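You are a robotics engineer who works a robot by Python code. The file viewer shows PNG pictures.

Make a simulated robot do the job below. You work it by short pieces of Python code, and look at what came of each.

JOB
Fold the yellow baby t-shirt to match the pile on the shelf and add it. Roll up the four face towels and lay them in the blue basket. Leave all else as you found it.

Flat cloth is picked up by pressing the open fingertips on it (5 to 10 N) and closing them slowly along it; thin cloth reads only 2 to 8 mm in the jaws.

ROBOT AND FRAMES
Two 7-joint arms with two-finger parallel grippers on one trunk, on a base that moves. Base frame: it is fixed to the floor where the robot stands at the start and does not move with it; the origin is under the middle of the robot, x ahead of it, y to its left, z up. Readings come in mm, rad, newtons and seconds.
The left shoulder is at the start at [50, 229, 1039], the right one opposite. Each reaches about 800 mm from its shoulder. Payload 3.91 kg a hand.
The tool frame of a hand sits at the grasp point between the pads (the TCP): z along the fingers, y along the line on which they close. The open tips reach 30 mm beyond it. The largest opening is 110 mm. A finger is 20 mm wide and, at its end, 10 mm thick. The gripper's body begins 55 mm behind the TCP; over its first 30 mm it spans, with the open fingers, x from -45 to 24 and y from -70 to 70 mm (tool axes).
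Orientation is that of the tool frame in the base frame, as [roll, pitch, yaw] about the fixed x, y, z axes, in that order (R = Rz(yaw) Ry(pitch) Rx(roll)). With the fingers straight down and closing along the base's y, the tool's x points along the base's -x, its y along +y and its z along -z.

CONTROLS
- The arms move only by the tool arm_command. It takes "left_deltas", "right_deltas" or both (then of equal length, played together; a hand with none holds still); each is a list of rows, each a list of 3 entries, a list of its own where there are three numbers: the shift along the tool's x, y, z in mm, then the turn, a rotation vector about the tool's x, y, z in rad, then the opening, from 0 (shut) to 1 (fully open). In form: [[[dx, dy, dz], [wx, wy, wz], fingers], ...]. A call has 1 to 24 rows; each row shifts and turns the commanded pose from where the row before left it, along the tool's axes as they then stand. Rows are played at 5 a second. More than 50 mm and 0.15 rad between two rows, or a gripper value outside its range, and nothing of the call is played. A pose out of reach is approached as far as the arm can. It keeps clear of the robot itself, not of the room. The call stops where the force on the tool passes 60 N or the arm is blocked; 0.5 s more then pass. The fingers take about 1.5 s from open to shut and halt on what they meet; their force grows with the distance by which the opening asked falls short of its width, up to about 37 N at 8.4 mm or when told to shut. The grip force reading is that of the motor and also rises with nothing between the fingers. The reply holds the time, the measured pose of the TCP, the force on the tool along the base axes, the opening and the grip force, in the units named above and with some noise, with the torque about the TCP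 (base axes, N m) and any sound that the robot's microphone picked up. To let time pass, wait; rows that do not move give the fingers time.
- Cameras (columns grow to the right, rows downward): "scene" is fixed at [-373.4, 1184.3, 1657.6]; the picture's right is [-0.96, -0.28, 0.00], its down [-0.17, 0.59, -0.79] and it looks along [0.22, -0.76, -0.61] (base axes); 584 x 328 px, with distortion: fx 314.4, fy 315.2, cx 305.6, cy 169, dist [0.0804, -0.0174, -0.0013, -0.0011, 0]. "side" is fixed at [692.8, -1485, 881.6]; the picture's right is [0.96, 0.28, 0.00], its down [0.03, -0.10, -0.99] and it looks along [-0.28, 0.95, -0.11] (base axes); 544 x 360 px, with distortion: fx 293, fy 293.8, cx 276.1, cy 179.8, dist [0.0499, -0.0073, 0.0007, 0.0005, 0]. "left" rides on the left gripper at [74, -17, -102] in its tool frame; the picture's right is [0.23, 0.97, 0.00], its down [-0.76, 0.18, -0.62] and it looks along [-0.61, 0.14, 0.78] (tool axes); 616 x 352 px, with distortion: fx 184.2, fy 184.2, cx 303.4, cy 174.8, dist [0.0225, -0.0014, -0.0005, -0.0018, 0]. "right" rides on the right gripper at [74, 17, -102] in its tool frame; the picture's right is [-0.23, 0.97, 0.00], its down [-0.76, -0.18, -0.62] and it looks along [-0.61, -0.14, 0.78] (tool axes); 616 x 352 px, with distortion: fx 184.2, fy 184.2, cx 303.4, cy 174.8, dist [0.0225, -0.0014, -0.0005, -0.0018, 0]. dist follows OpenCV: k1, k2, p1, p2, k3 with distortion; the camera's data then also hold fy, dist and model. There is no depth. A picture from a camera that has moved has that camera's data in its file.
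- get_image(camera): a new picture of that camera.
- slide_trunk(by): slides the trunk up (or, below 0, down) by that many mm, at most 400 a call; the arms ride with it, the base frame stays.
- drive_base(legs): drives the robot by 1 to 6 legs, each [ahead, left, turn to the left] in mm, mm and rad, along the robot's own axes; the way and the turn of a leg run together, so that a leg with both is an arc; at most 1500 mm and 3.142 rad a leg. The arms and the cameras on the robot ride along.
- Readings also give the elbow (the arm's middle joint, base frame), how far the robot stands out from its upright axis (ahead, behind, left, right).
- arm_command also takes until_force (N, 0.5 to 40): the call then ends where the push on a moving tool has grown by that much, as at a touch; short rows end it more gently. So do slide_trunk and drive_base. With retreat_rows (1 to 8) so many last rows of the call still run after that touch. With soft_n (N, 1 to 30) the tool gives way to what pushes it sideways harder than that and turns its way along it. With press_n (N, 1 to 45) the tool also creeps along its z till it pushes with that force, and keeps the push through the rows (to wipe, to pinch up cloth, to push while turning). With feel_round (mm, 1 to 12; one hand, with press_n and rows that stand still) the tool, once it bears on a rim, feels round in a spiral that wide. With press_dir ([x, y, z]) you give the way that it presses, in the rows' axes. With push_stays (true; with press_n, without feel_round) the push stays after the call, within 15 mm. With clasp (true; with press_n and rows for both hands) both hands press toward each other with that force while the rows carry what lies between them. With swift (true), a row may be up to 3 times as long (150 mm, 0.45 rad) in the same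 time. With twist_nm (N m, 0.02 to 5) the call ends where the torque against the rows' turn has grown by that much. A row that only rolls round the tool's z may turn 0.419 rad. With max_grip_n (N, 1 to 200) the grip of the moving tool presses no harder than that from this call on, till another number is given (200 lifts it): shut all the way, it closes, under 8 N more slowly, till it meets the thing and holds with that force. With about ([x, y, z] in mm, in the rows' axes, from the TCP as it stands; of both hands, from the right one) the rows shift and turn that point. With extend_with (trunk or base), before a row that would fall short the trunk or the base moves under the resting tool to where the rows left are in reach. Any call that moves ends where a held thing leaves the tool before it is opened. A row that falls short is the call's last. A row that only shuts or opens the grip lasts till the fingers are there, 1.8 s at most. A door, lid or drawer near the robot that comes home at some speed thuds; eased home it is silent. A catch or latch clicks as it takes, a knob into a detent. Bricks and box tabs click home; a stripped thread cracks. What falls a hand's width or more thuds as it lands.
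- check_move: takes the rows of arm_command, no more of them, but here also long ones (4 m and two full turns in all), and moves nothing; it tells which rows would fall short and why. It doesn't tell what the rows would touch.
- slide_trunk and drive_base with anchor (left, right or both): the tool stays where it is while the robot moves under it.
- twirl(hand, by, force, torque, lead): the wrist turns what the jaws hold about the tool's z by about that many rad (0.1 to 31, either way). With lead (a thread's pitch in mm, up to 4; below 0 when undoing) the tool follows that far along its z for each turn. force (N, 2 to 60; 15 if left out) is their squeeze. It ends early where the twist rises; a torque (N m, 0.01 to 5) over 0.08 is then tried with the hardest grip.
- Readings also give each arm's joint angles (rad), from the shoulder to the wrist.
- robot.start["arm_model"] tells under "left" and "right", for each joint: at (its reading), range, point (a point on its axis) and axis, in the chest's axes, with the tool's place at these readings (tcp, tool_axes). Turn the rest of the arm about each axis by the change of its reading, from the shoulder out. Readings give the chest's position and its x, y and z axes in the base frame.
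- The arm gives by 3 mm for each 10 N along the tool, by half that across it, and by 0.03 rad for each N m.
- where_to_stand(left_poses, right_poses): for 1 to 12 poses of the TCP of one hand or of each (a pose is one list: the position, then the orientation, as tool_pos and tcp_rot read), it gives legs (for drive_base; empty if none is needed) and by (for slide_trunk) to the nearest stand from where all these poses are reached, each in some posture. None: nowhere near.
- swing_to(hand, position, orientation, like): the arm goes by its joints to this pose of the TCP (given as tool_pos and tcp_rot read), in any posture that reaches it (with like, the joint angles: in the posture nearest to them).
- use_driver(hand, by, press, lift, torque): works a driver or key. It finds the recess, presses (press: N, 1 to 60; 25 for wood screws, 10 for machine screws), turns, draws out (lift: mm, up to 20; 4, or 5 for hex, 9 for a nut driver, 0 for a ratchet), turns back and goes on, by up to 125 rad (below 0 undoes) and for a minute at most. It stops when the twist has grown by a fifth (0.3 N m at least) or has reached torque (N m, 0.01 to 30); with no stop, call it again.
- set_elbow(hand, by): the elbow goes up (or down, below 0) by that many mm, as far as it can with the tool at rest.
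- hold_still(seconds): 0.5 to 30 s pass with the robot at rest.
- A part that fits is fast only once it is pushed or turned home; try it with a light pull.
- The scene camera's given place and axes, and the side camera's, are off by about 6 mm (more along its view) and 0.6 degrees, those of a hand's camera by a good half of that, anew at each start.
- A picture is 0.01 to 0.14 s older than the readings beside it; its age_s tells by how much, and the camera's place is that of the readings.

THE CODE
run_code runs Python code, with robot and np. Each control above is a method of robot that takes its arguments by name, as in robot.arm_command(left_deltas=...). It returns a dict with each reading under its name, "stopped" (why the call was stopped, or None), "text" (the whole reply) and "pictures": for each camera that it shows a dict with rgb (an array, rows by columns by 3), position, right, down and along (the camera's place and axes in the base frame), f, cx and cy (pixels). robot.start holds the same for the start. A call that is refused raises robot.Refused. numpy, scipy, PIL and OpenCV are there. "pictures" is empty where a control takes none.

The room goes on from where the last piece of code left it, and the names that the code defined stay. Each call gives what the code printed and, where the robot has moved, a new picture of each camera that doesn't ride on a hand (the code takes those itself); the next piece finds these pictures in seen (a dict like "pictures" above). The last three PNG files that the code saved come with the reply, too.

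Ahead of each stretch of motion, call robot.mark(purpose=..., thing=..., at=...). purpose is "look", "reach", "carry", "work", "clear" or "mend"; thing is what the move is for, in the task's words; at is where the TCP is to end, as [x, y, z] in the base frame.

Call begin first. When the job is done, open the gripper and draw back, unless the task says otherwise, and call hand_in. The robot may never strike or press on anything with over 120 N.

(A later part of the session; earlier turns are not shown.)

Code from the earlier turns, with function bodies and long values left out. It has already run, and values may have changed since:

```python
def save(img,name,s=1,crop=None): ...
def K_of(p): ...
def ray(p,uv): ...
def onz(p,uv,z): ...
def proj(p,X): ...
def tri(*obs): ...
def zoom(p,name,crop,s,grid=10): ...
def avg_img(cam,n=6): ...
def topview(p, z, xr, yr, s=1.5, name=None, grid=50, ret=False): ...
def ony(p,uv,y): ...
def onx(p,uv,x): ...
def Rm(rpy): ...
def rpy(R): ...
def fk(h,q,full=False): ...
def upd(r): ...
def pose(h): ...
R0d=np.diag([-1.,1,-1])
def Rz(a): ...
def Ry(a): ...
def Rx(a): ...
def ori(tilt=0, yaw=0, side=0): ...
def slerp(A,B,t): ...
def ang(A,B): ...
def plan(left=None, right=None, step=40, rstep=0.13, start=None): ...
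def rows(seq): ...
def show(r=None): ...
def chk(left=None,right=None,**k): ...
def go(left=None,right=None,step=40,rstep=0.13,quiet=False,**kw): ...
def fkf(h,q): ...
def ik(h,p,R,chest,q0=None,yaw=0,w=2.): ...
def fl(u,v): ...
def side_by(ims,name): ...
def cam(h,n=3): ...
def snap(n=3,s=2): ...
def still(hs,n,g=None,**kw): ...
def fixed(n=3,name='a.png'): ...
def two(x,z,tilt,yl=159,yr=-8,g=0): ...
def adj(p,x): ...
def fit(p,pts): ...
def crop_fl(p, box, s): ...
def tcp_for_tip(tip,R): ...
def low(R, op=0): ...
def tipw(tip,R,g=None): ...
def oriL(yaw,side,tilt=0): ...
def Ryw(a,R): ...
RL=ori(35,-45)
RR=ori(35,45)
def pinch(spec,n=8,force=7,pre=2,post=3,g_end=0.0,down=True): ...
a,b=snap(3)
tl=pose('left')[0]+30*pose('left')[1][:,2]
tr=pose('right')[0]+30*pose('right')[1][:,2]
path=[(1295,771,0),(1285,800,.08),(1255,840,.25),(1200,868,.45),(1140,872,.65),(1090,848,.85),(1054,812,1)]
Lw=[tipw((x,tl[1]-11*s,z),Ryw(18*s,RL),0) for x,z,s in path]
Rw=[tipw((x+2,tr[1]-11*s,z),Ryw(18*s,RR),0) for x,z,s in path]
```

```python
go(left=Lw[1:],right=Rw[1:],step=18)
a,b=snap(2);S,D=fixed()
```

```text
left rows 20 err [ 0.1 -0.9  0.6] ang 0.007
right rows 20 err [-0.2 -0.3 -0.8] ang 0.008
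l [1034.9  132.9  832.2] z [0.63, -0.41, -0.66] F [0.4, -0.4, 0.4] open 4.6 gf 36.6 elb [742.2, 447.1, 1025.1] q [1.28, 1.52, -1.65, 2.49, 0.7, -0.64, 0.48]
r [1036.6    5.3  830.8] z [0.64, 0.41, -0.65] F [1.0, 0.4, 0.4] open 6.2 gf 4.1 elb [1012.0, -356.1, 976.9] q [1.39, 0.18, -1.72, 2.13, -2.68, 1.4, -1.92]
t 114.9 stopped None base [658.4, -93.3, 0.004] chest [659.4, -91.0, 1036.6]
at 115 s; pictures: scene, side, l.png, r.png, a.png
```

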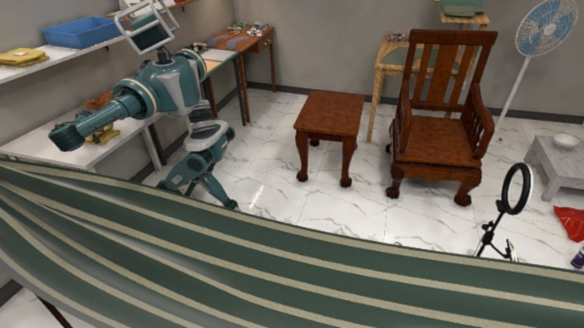

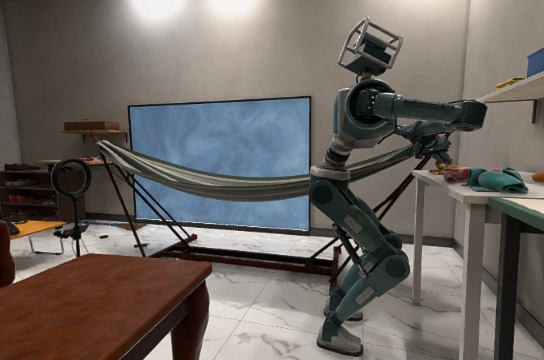

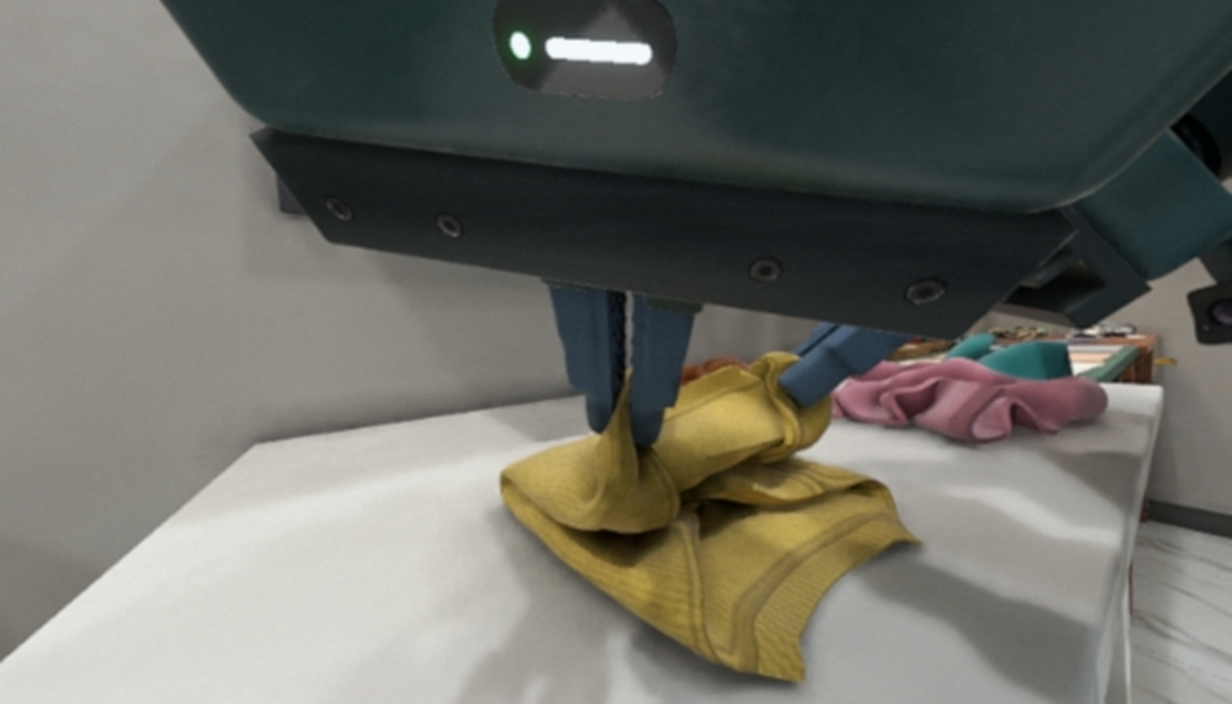

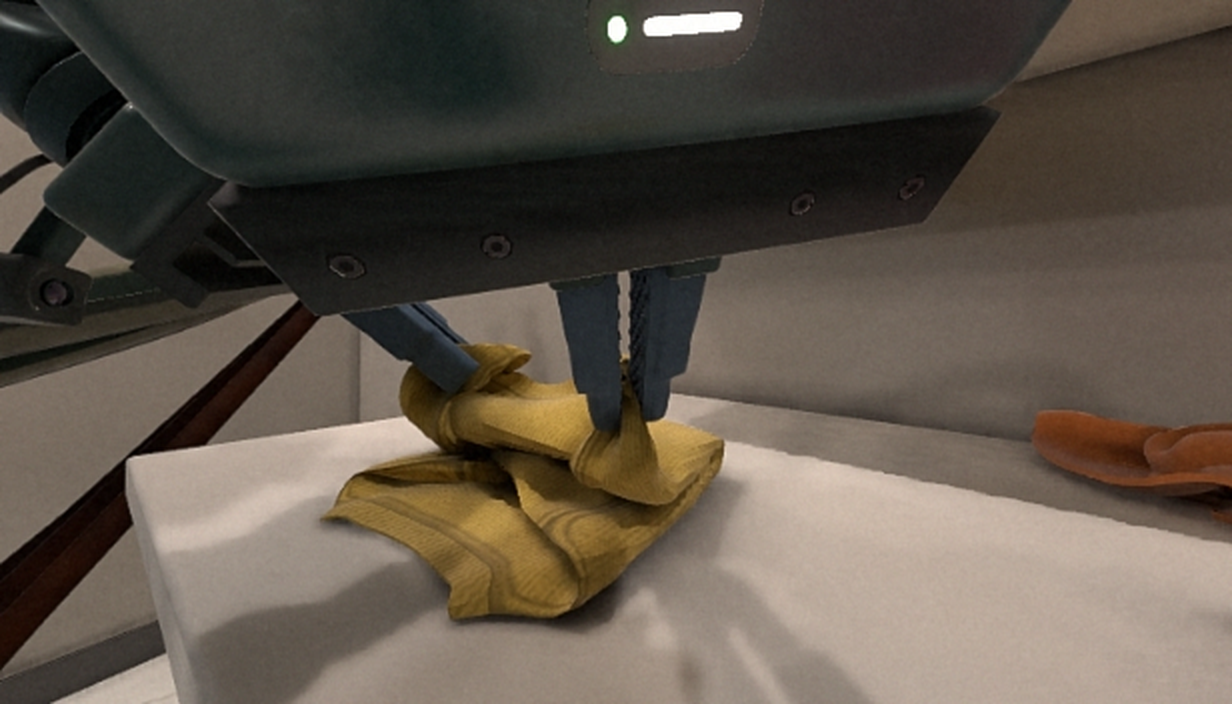

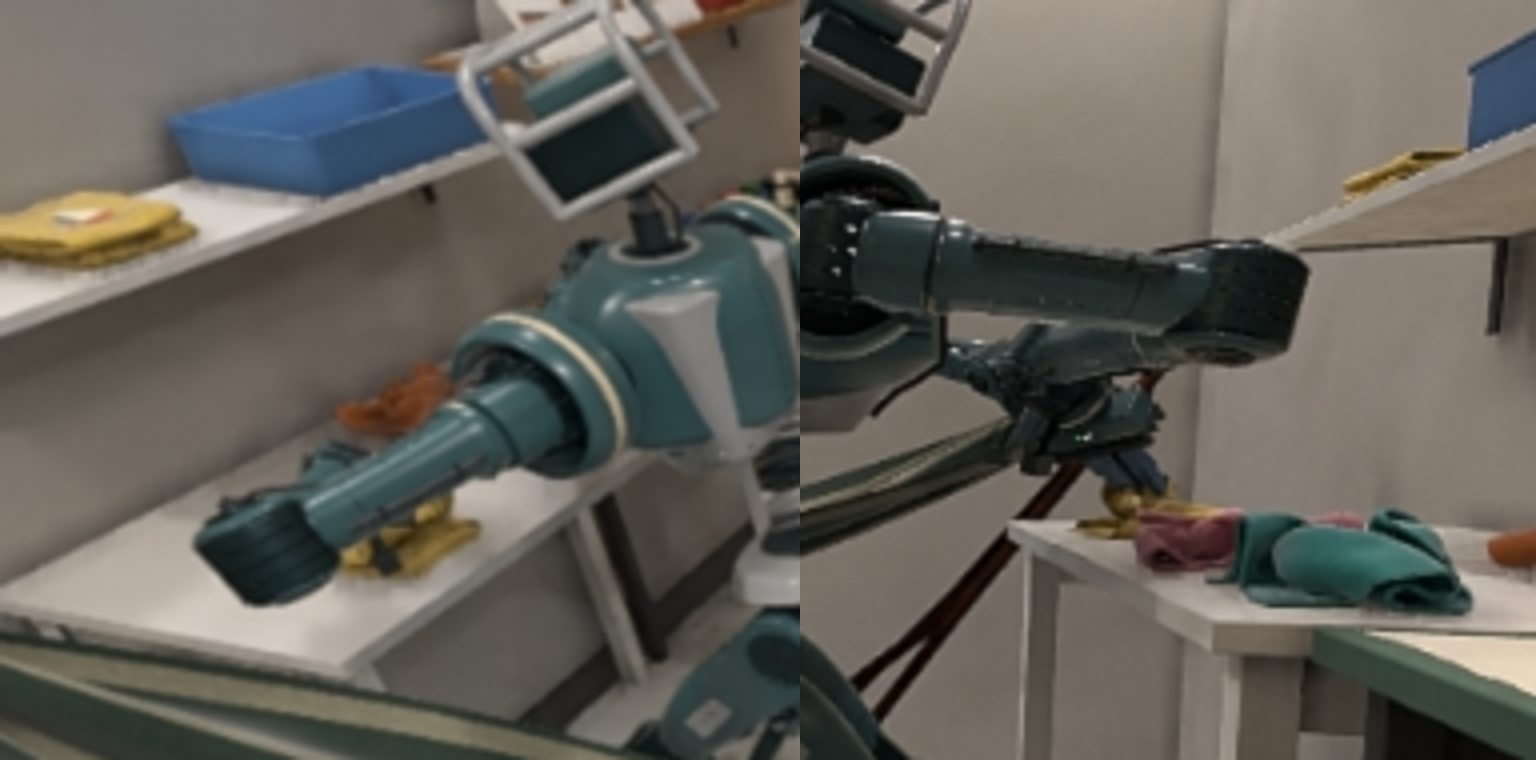

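```python
print('fold L',ony(a,fl(500,482),146),onz(a,fl(503,503),756),'fold R',ony(b,fl(724,445),2),onz(b,fl(720,470),756))
print('neck',onz(a,fl(803,682),757),onz(b,fl(449,618),757),onz(a,fl(921,542),760),onz(b,fl(320,519),760))
print('uturn',ony(a,fl(678,505),120),ony(b,fl(572,462),25))
```

```text
fold L [1149.5  146.   763.1] [1136.7  148.5  756. ] fold R [1136.2    2.   780. ] [1162.5   12.8  756. ]
neck [983.3 120.9 757. ] [989.2  28.3 757. ] [985.7  33.4 760. ] [984.9 114.7 760. ]
uturn [1026.8  120.   785.2] [1034.3   25.   790.5]
at 115 s; pictures: none, as the robot has not moved
```

```python
robot.mark(purpose='clear',thing='hem of the yellow baby t-shirt',at=[1085,150,880])
RL2=Ryw(18,RL);RR2=Ryw(18,RR)
Lw=[tipw((1059,122,808),RL2,0.0),tipw((1060,124,808),RL2,0.25),tipw((1060,126,812),RL2,0.33),tipw((1066,134,835),RL2,0.33),tipw((1105,138,865),ori(22,-30),0.2)]
Rw=[tipw((1061,18,808),RR2,0.0),tipw((1062,16,808),RR2,0.25),tipw((1062,14,812),RR2,0.33),tipw((1068,6,835),RR2,0.33),tipw((1105,-2,865),ori(22,30),0.2)]
chk(left=Lw,right=Rw)
go(left=Lw,right=Rw,step=[4,1,2,12,20])
a,b=snap(2);S,D=fixed()
```

```text
every row is in reach
left rows 16 err [ 0.1 -0.   1.1] ang 0.003
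right rows 16 err [0.5 0.1 0.2] ang 0.004
l [1095.4  143.6  893.9] z [0.33, -0.19, -0.93] F [0.1, 0.1, 0.6] open 22.2 gf 0.1 elb [849.2, 414.9, 1044.1] q [1.61, 1.16, -1.5, 2.14, 1.47, -1.31, 0.47]
r [1095.8   -7.5  893. ] z [0.32, 0.19, -0.93] F [0.5, 0.2, 0.3] open 21.6 gf 0.1 elb [1018.8, -339.3, 1021.0] q [1.51, 0.13, -1.41, 1.72, -1.94, 1.54, -2.1]
t 120.2 stopped None base [658.3, -93.3, 0.004] chest [659.5, -91.0, 1037.3]
at 120 s; pictures: scene, side, l.png, r.png, a.png
```

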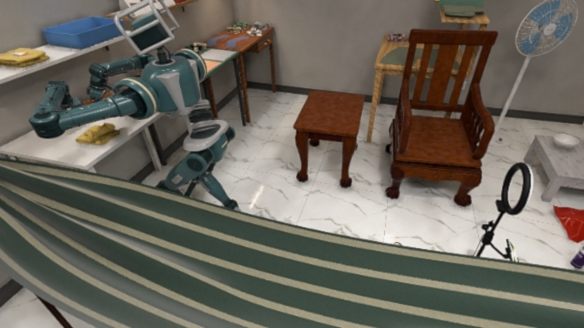

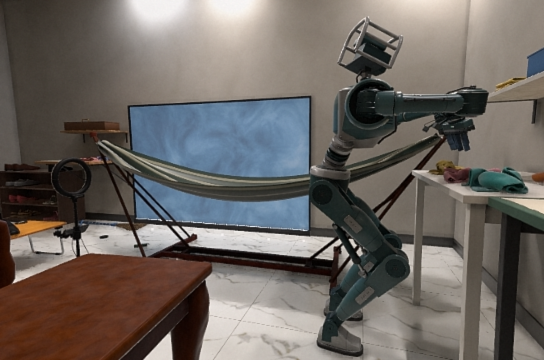

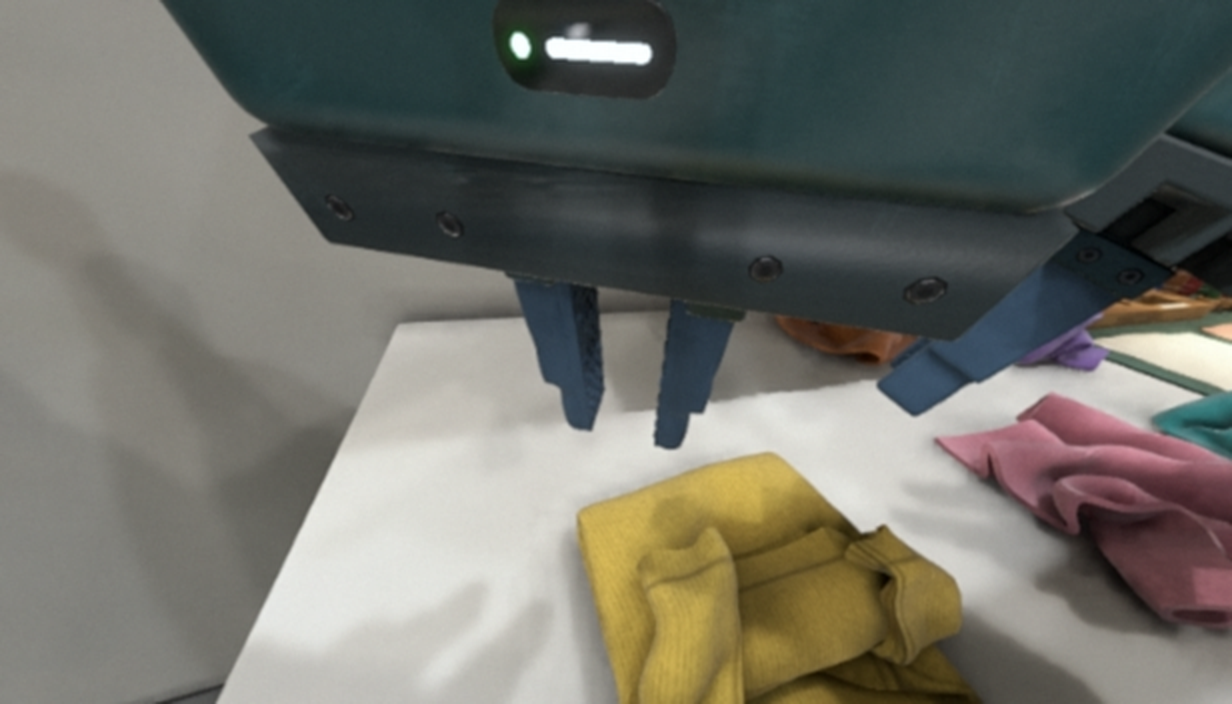

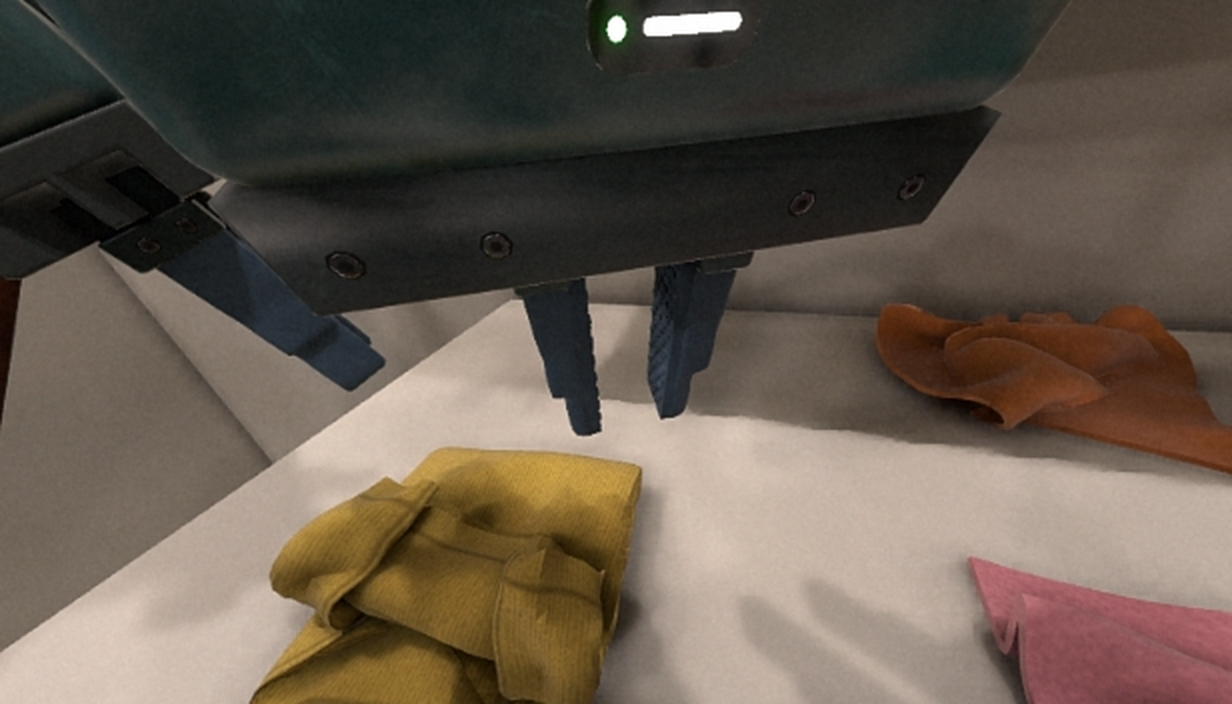

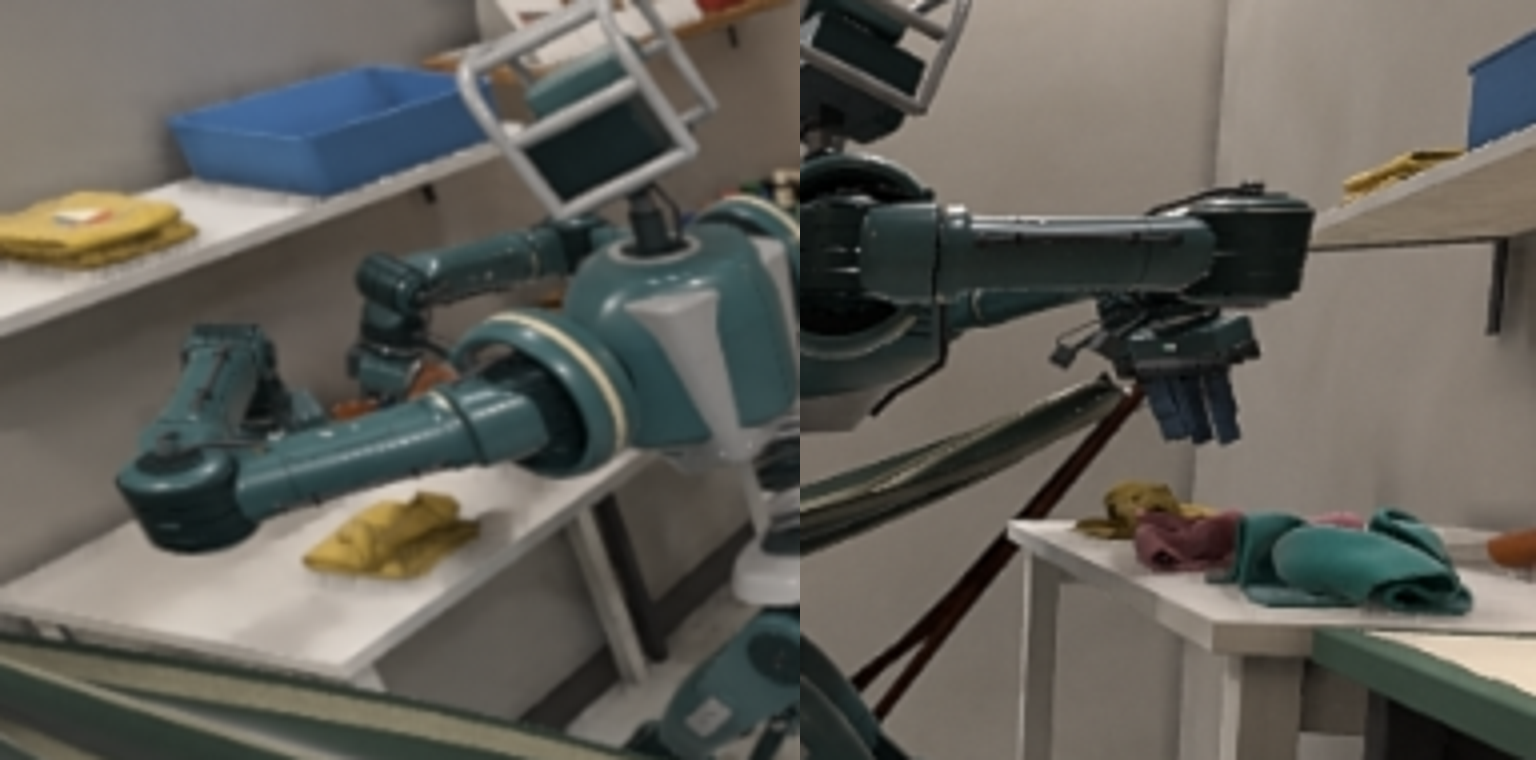

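```python
for n,u,v in [('L flap tip',(713,528),(436,483)),('R flap tip',(886,525),(545,548)),('fold L',(579,515),(441,449)),('fold R',(772,453),(641,467)),('hem mid',(830,529),(505,535))]:
    print(n,tri((a,fl(*u)),(b,fl(*v))))
side_by([topview(a,780,(980,1180),(-20,180),3.6,grid=20),topview(b,780,(980,1180),(-20,180),3.6,grid=20)],'a.png')
zoom(D,'b.png',(420,150,520,200),12)
```

```text
L flap tip (array([1084.5,   99.1,  812.1]), [1.5, 1.5])
R flap tip (array([1063.7,   22.6,  818.2]), [2.0, 2.0])
fold L (array([1130.4,  150.7,  779. ]), [2.2, 2.2])
fold R (array([1147. ,    7.8,  778.7]), [2.5, 2.5])
hem mid (array([1069.2,   46. ,  812.6]), [0.3, 0.3])
at 120 s; pictures: a.png, b.png
```

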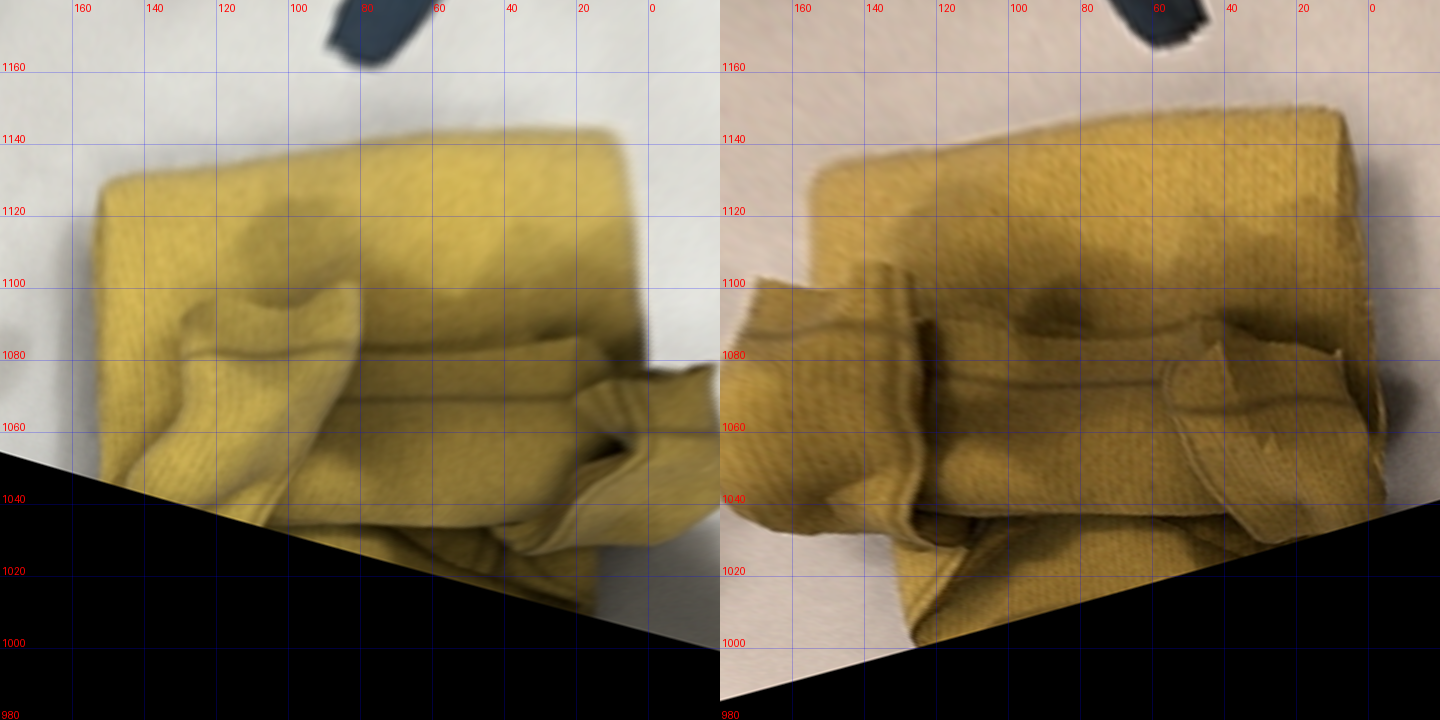

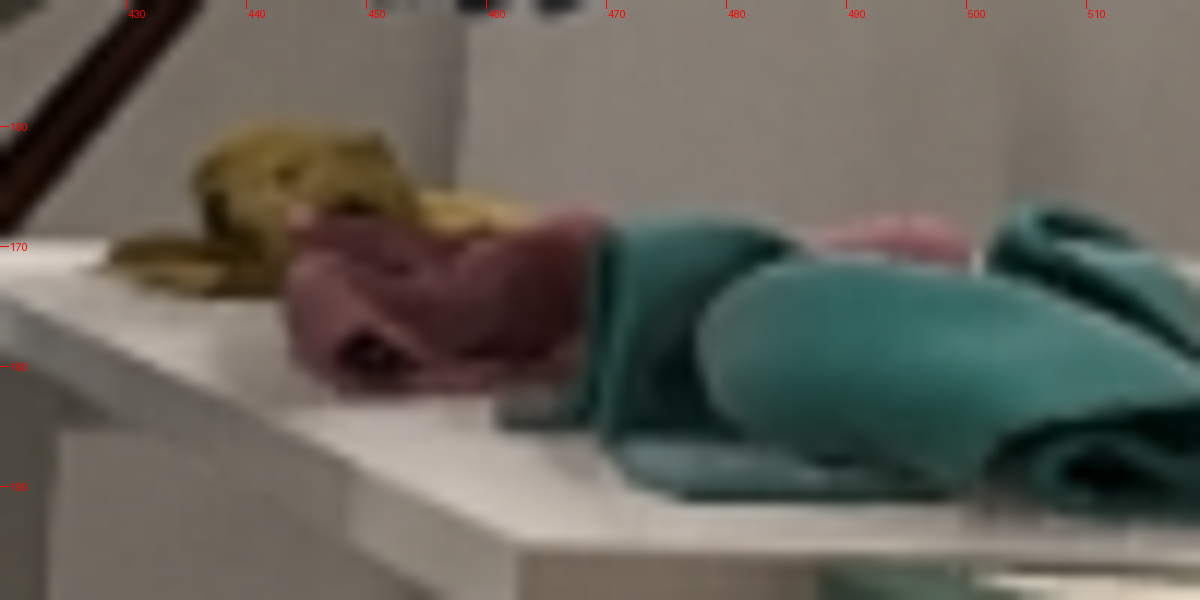

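```python
robot.mark(purpose='work',thing='hem of the yellow baby t-shirt',at=[1005,70,812])
Lw=[tipw((1118,100,845),ori(0,-10),0.5),tipw((1116,74,825),ori(-12,0),0.55)]
Rw=[((1090,-110,900),ori(20,35),0.5),((1040,-210,900),ori(20,45),0.8)]
go(left=Lw,right=Rw,step=40,quiet=True)
go(left=[tipw((1112,74,793),ori(-12)),tipw((1060,72,793),ori(-12)),tipw((1020,70,787),ori(-12))],step=10)
a,b=snap(2);S,D=fixed()
```

```text
left rows 15 err [-0.9  1.3  0.3] ang 0.002
l [1025.3   71.3  816.6] z [-0.21, -0.0, -0.98] F [-0.3, -0.1, 0.5] open 60.9 gf 0.1 elb [941.0, 345.1, 1024.0] q [1.52, 0.79, -1.63, 2.0, 1.7, -1.57, 1.21]
r [1039.2 -209.3  899.6] z [0.24, 0.24, -0.94] F [0.5, 0.4, 0.1] open 88.4 gf 0.0 elb [927.0, -541.0, 1017.1] q [1.45, 0.86, -1.28, 2.27, -1.71, 1.49, -2.53]
t 125.6 stopped None base [658.3, -93.3, 0.004] chest [659.3, -90.8, 1037.4]
at 126 s; pictures: scene, side, l.png, r.png, a.png
```

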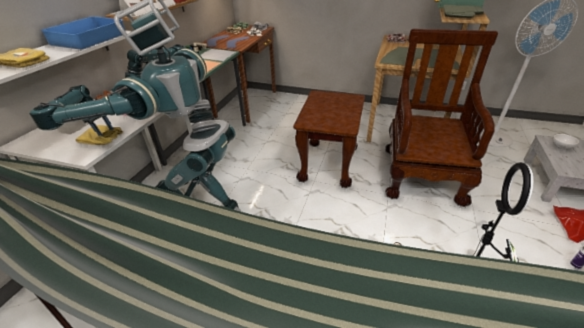

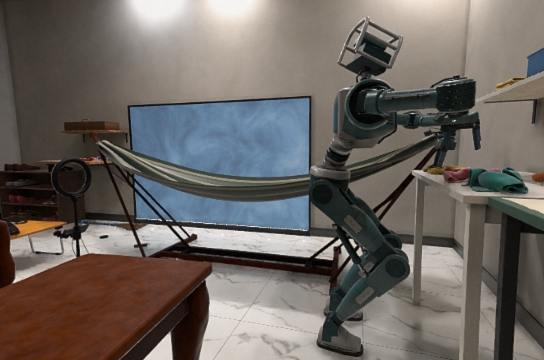

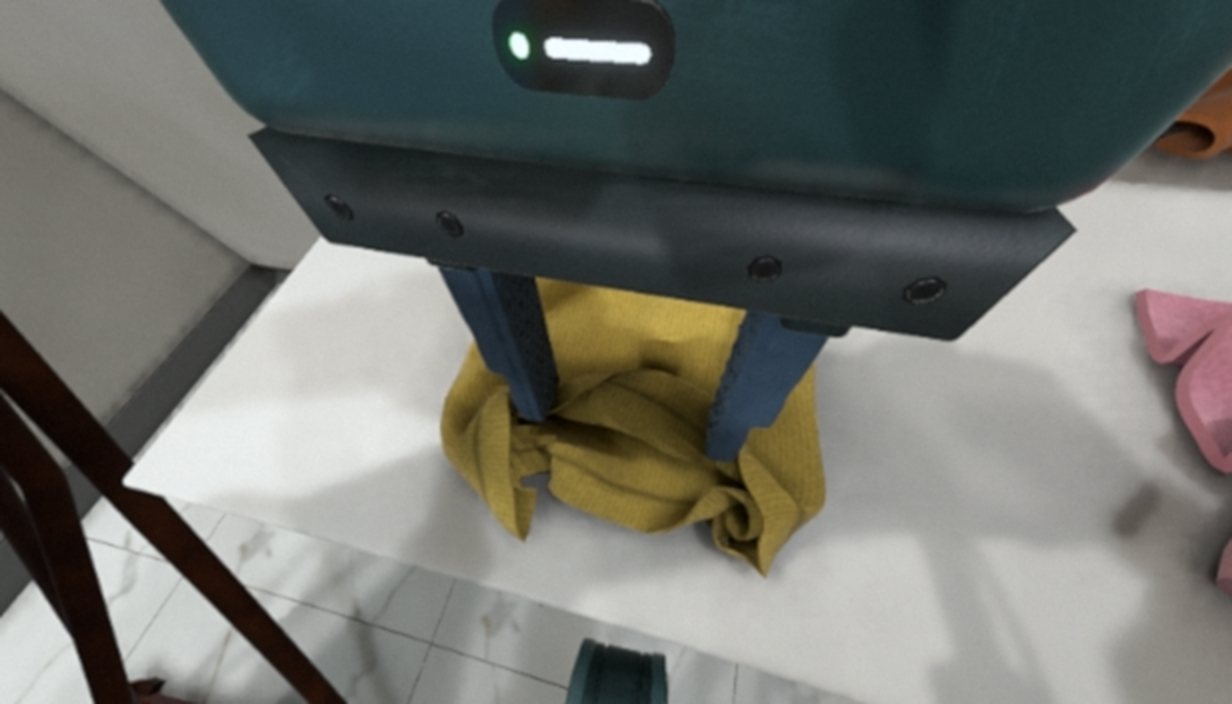

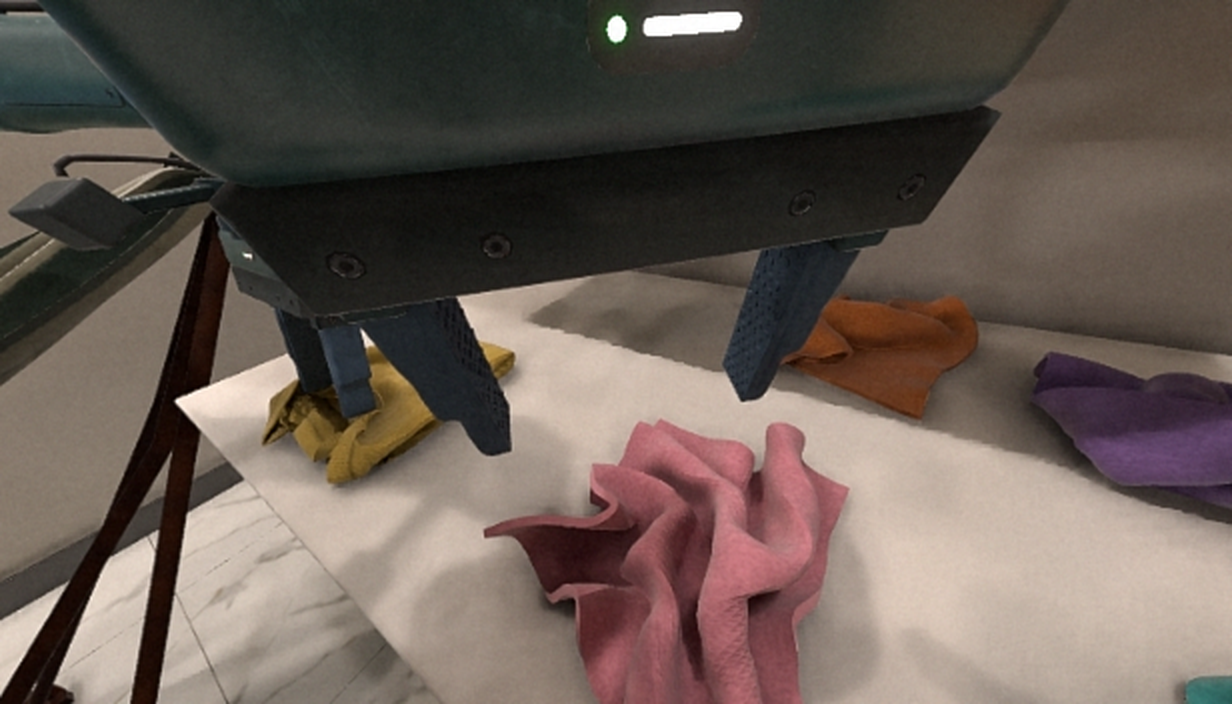

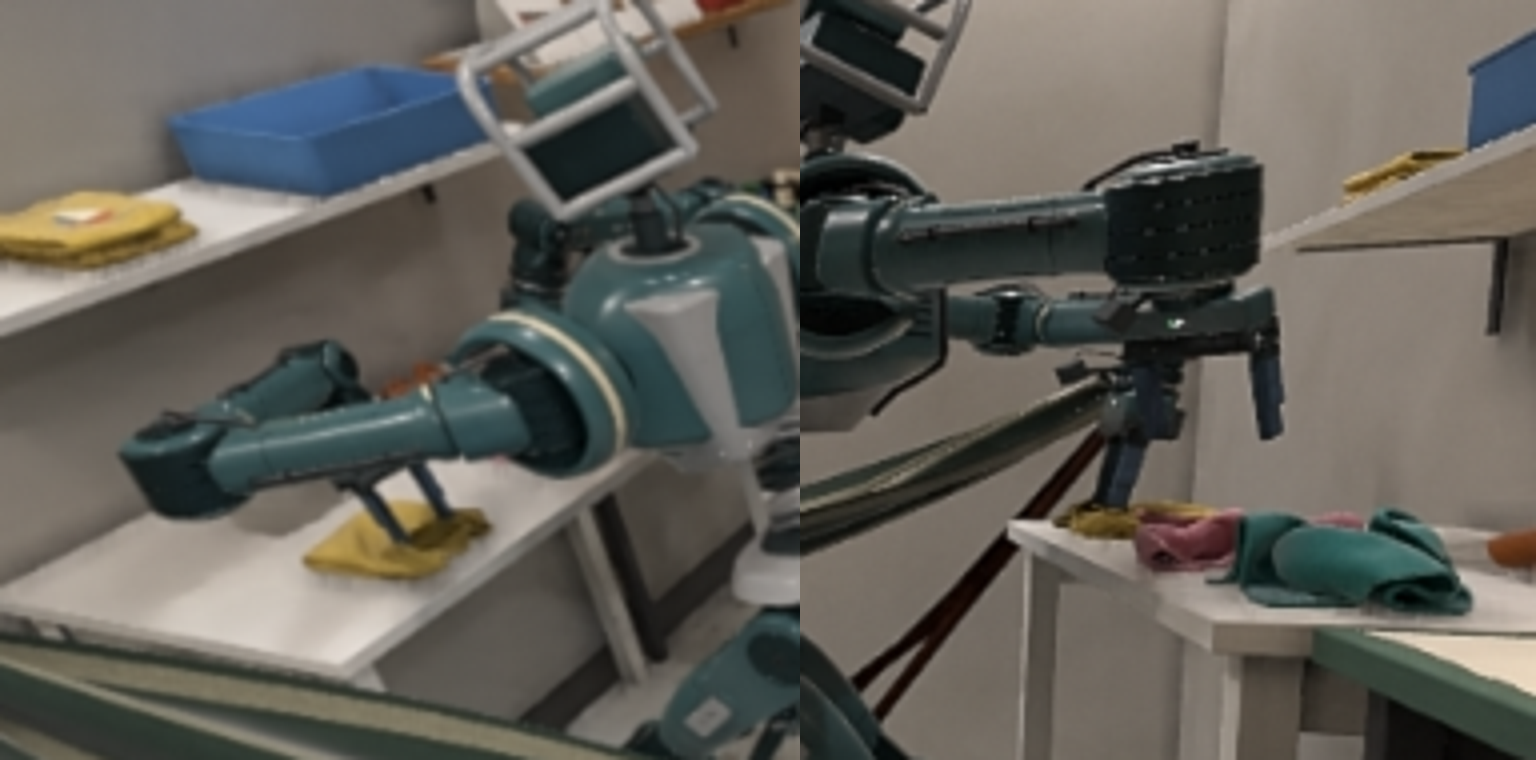

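```python
go(left=[tipw((1000,70,775),ori(-12)),tipw((972,70,767),ori(-12)),tipw((958,70,768),ori(-12)),tipw((958,72,800),ori(-10)),tipw((1010,80,885),ori(0),0.8)],step=[7,8,8,16,35])
a,b=snap(3)
topview(a,772,(930,1170),(-40,200),3.6,'a.png',grid=20)
```

```text
left rows 16 err [ 0.5 -1.2  0.1] ang 0.006
l [1010.5   78.8  915.1] z [-0.0, 0.01, -1.0] F [-0.3, 0.1, 0.0] open 87.8 gf 0.0 elb [921.0, 363.1, 1070.0] q [1.71, 0.87, -1.48, 2.19, 1.76, -1.68, 1.33]
r [1039.2 -209.2  899.6] z [0.24, 0.24, -0.94] F [0.4, 0.3, 0.0] open 88.4 gf 0.1 elb [927.0, -541.0, 1017.1] q [1.45, 0.86, -1.28, 2.27, -1.71, 1.49, -2.53]
t 130.0 stopped None base [658.3, -93.3, 0.004] chest [659.3, -90.8, 1037.0]
at 130 s; pictures: scene, side, l.png, r.png, a.png
```

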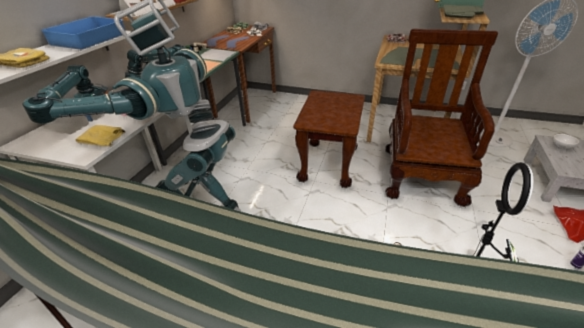

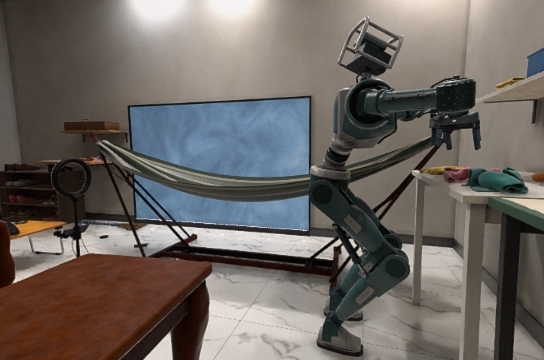

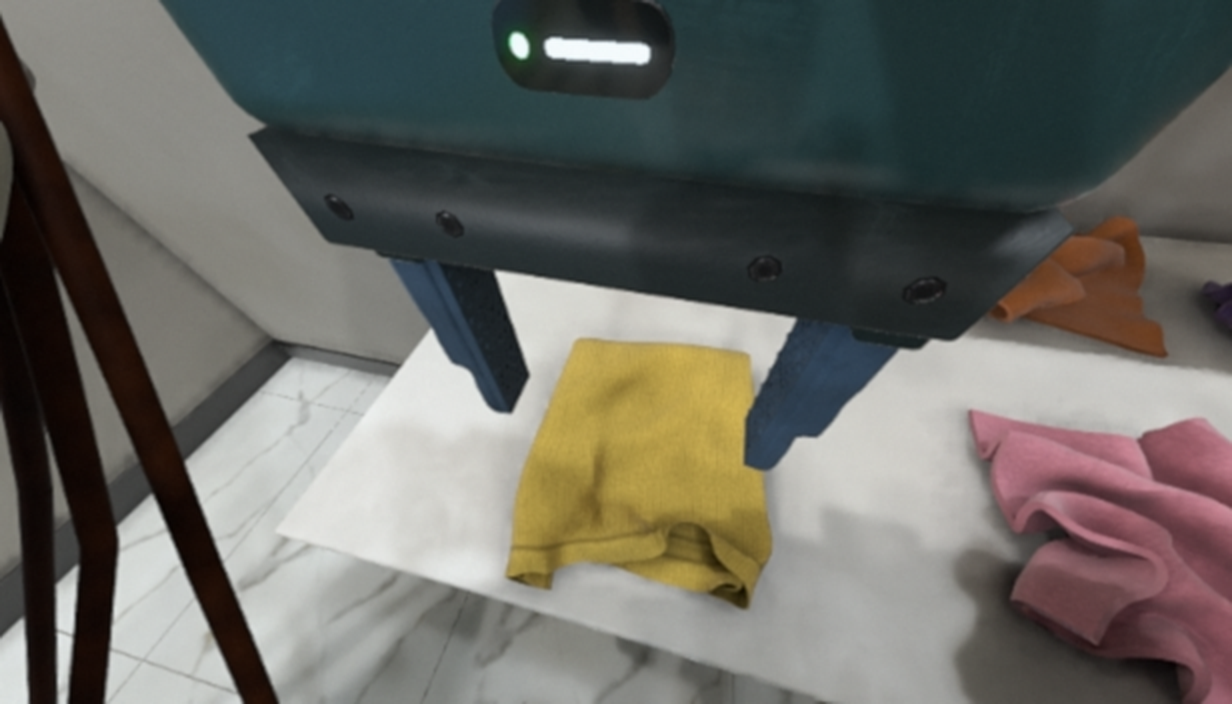

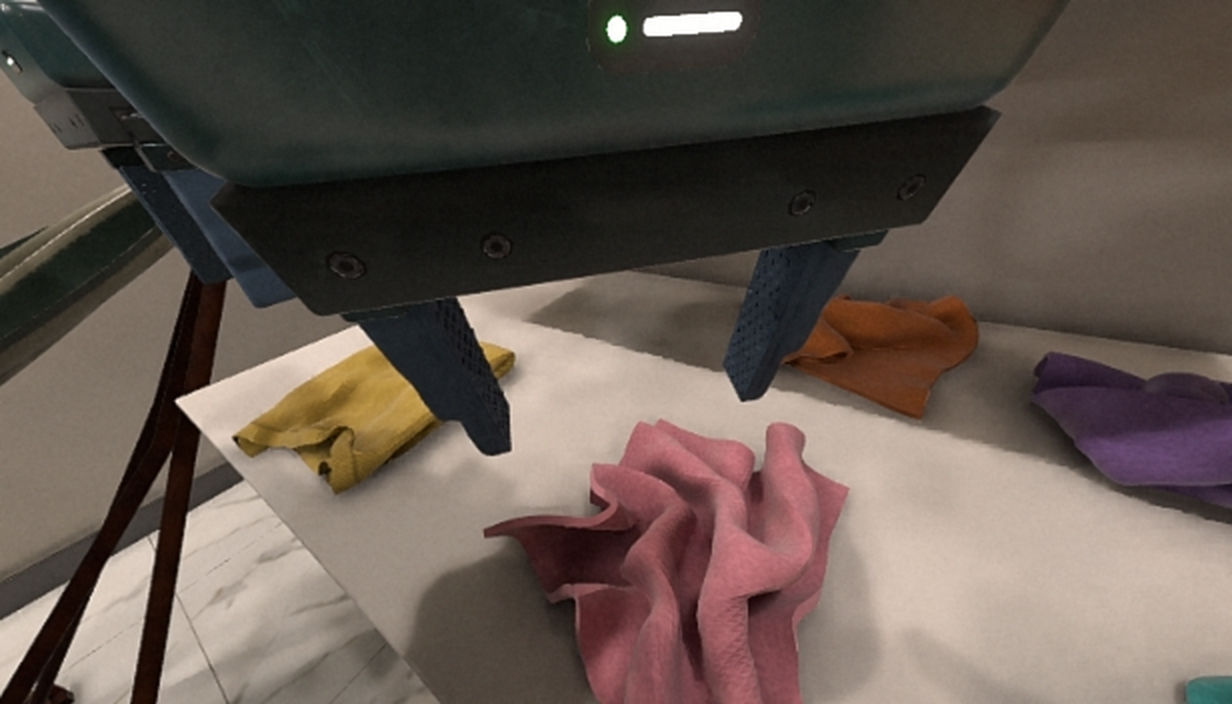

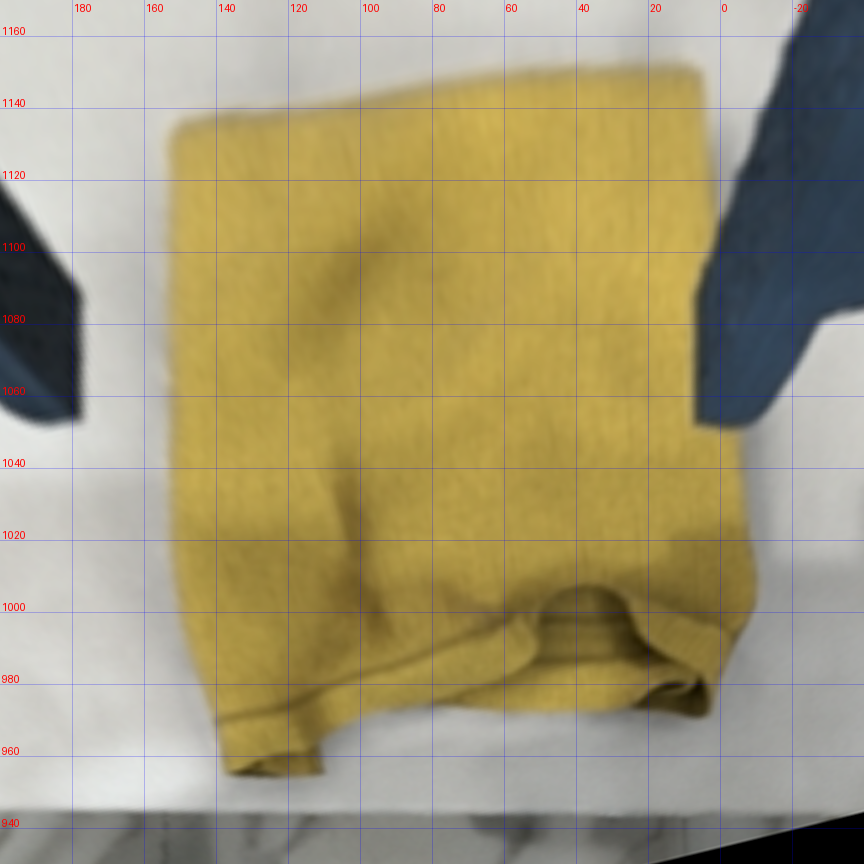

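```python
def oriP(pitch,yaw=0,roll=-90): return Rz(yaw)@Ry(-pitch)@Rz(roll)@R0d
robot.mark(purpose='reach',thing='folded yellow baby t-shirt',at=[1142,78,795])
Lw=[tipw((1100,78,850),oriP(0,4,-70),0.5),tipw((1128,78,808),oriP(-15,4),0.42),tipw((1131,78,769),oriP(-20,4),0.42)]
chk(left=Lw+[tipw((1050,72,900),oriP(0,2)),tipw((1050,66,1200),oriP(55,0)),tipw((1300,66,1280),oriP(65,0)),tipw((1260,66,1165),oriP(65,0))])
go(left=Lw,step=[35,22,10])
a,b=snap(3)
```

```text
every row is in reach
left rows 18 err [ 0.3  0.4 -0.5] ang 0.011
l [1141.5   79.1  796.7] z [-0.33, -0.03, -0.94] F [0.0, 0.1, 0.2] open 45.8 gf 0.0 elb [980.9, 284.3, 1002.0] q [1.44, 0.55, -1.56, 1.34, 1.74, -1.71, -0.7]
r [1039.3 -209.2  899.6] z [0.24, 0.24, -0.94] F [0.6, 0.3, 0.3] open 88.4 gf 0.0 elb [927.1, -540.8, 1015.9] q [1.45, 0.86, -1.28, 2.27, -1.7, 1.49, -2.53]
t 134.0 stopped None base [658.4, -93.3, 0.004] chest [659.4, -90.7, 1036.2]
at 134 s; pictures: scene, side, l.png, r.png
```

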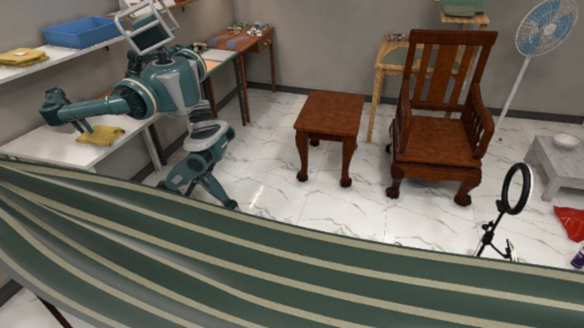

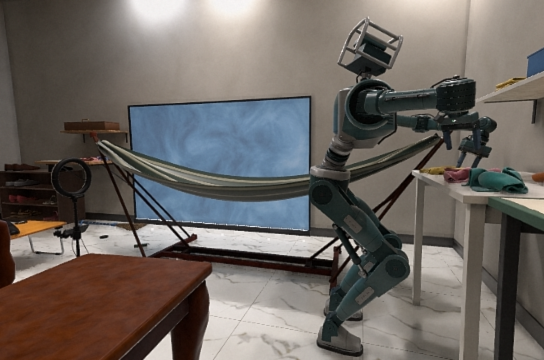

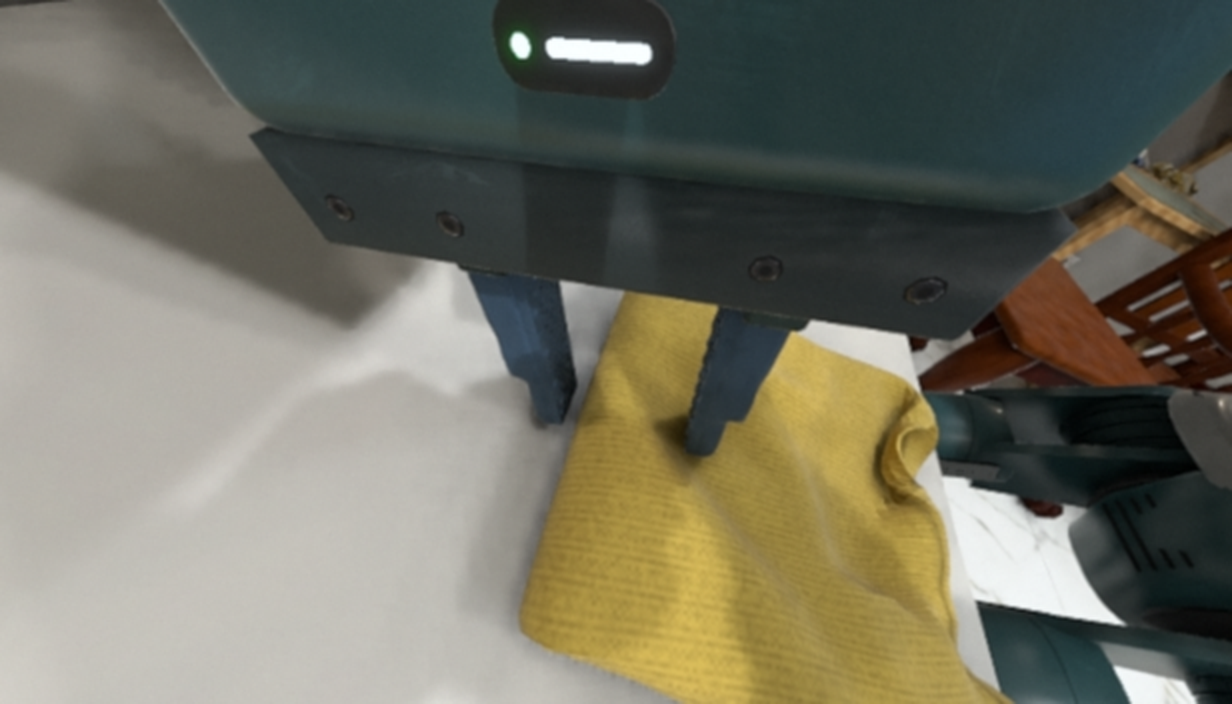

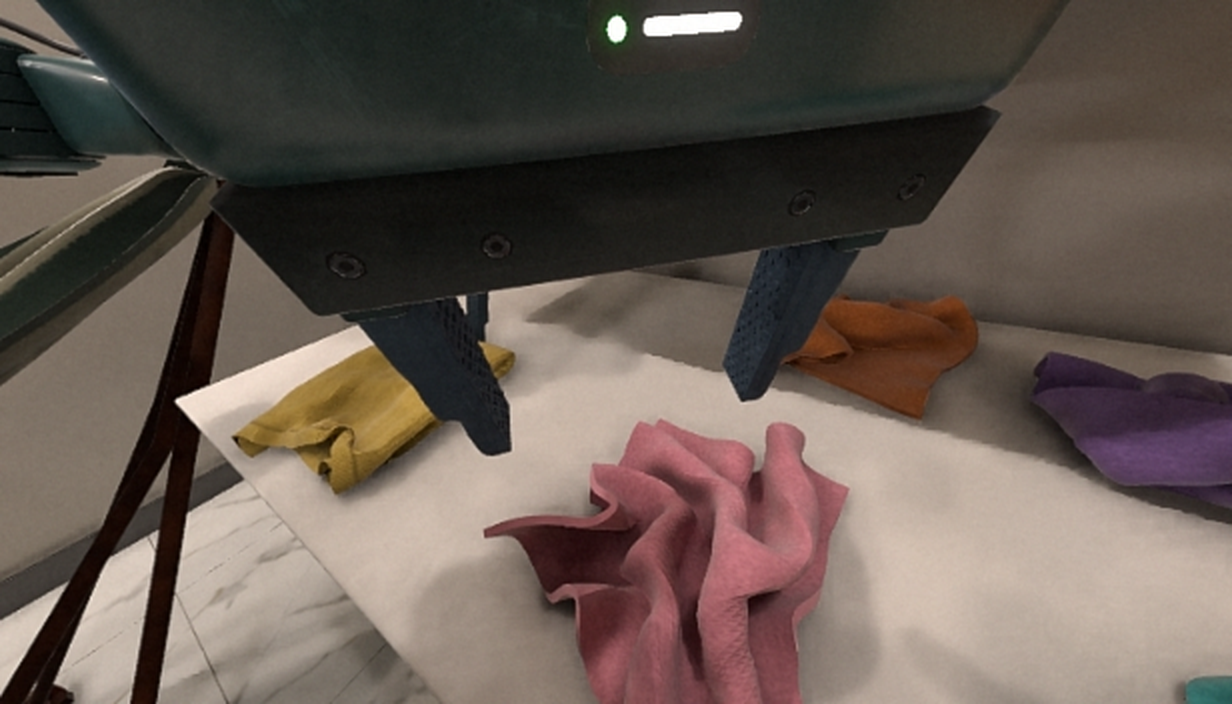

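```python
robot.mark(purpose='carry',thing='folded yellow baby t-shirt',at=[1235,66,1178])
pd=(pose('left')[1].T@np.array([0,0,-1.])).round(3).tolist()
r=still(['left'],4,press_n=3,press_dir=pd);show()
p,R=pose('left')
go(left=[(p+np.array([-14,-1,-4]),R,0.08),(p+np.array([-14,-1,-4]),R,0.0)],step=1.8,press_n=4,press_dir=pd)
r=still(['left'],3);show()
a=cam('left',3);save(a['rgb'][::-1,::-1],'l.png',2)
```

```text
l [1141.5   79.   793.9] z [-0.33, -0.03, -0.94] F [-0.4, 0.0, 2.6] open 45.5 gf 0.0 elb [981.2, 284.0, 999.9] q [1.44, 0.55, -1.56, 1.34, 1.74, -1.7, -0.7]
r [1039.2 -209.3  899.6] z [0.24, 0.24, -0.94] F [0.8, 0.2, 0.3] open 88.4 gf 0.0 elb [927.1, -540.8, 1015.9] q [1.45, 0.86, -1.28, 2.27, -1.7, 1.49, -2.53]
t 135.0 stopped None base [658.4, -93.3, 0.004] chest [659.3, -90.7, 1036.2]
left rows 10 err [ 0.6 -0.2 -0.1] ang 0.005
l [1128.1   77.8  789.8] z [-0.34, -0.03, -0.94] F [-0.2, 0.5, 4.8] open 7.3 gf 24.1 elb [976.9, 291.0, 997.1] q [1.43, 0.58, -1.56, 1.41, 1.74, -1.7, -0.66]
r [1039.  -209.3  899.6] z [0.24, 0.24, -0.94] F [0.6, 0.3, 0.3] open 88.4 gf 0.0 elb [927.1, -540.8, 1015.9] q [1.45, 0.86, -1.28, 2.27, -1.7, 1.49, -2.53]
t 137.5 stopped None base [658.3, -93.3, 0.004] chest [659.1, -90.8, 1036.2]
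l [1128.1   77.8  789.8] z [-0.34, -0.03, -0.94] F [-0.6, 0.2, 4.7] open 7.3 gf 24.2 elb [976.9, 291.0, 997.1] q [1.42, 0.58, -1.56, 1.41, 1.74, -1.7, -0.66]
r [1039.  -209.3  899.7] z [0.24, 0.24, -0.94] F [0.3, 0.3, 0.1] open 88.4 gf 0.1 elb [927.1, -540.8, 1015.9] q [1.45, 0.86, -1.28, 2.27, -1.7, 1.49, -2.53]
t 138.5 stopped None base [658.3, -93.3, 0.004] chest [659.1, -90.8, 1036.2]
at 139 s; pictures: scene, side, l.png
```

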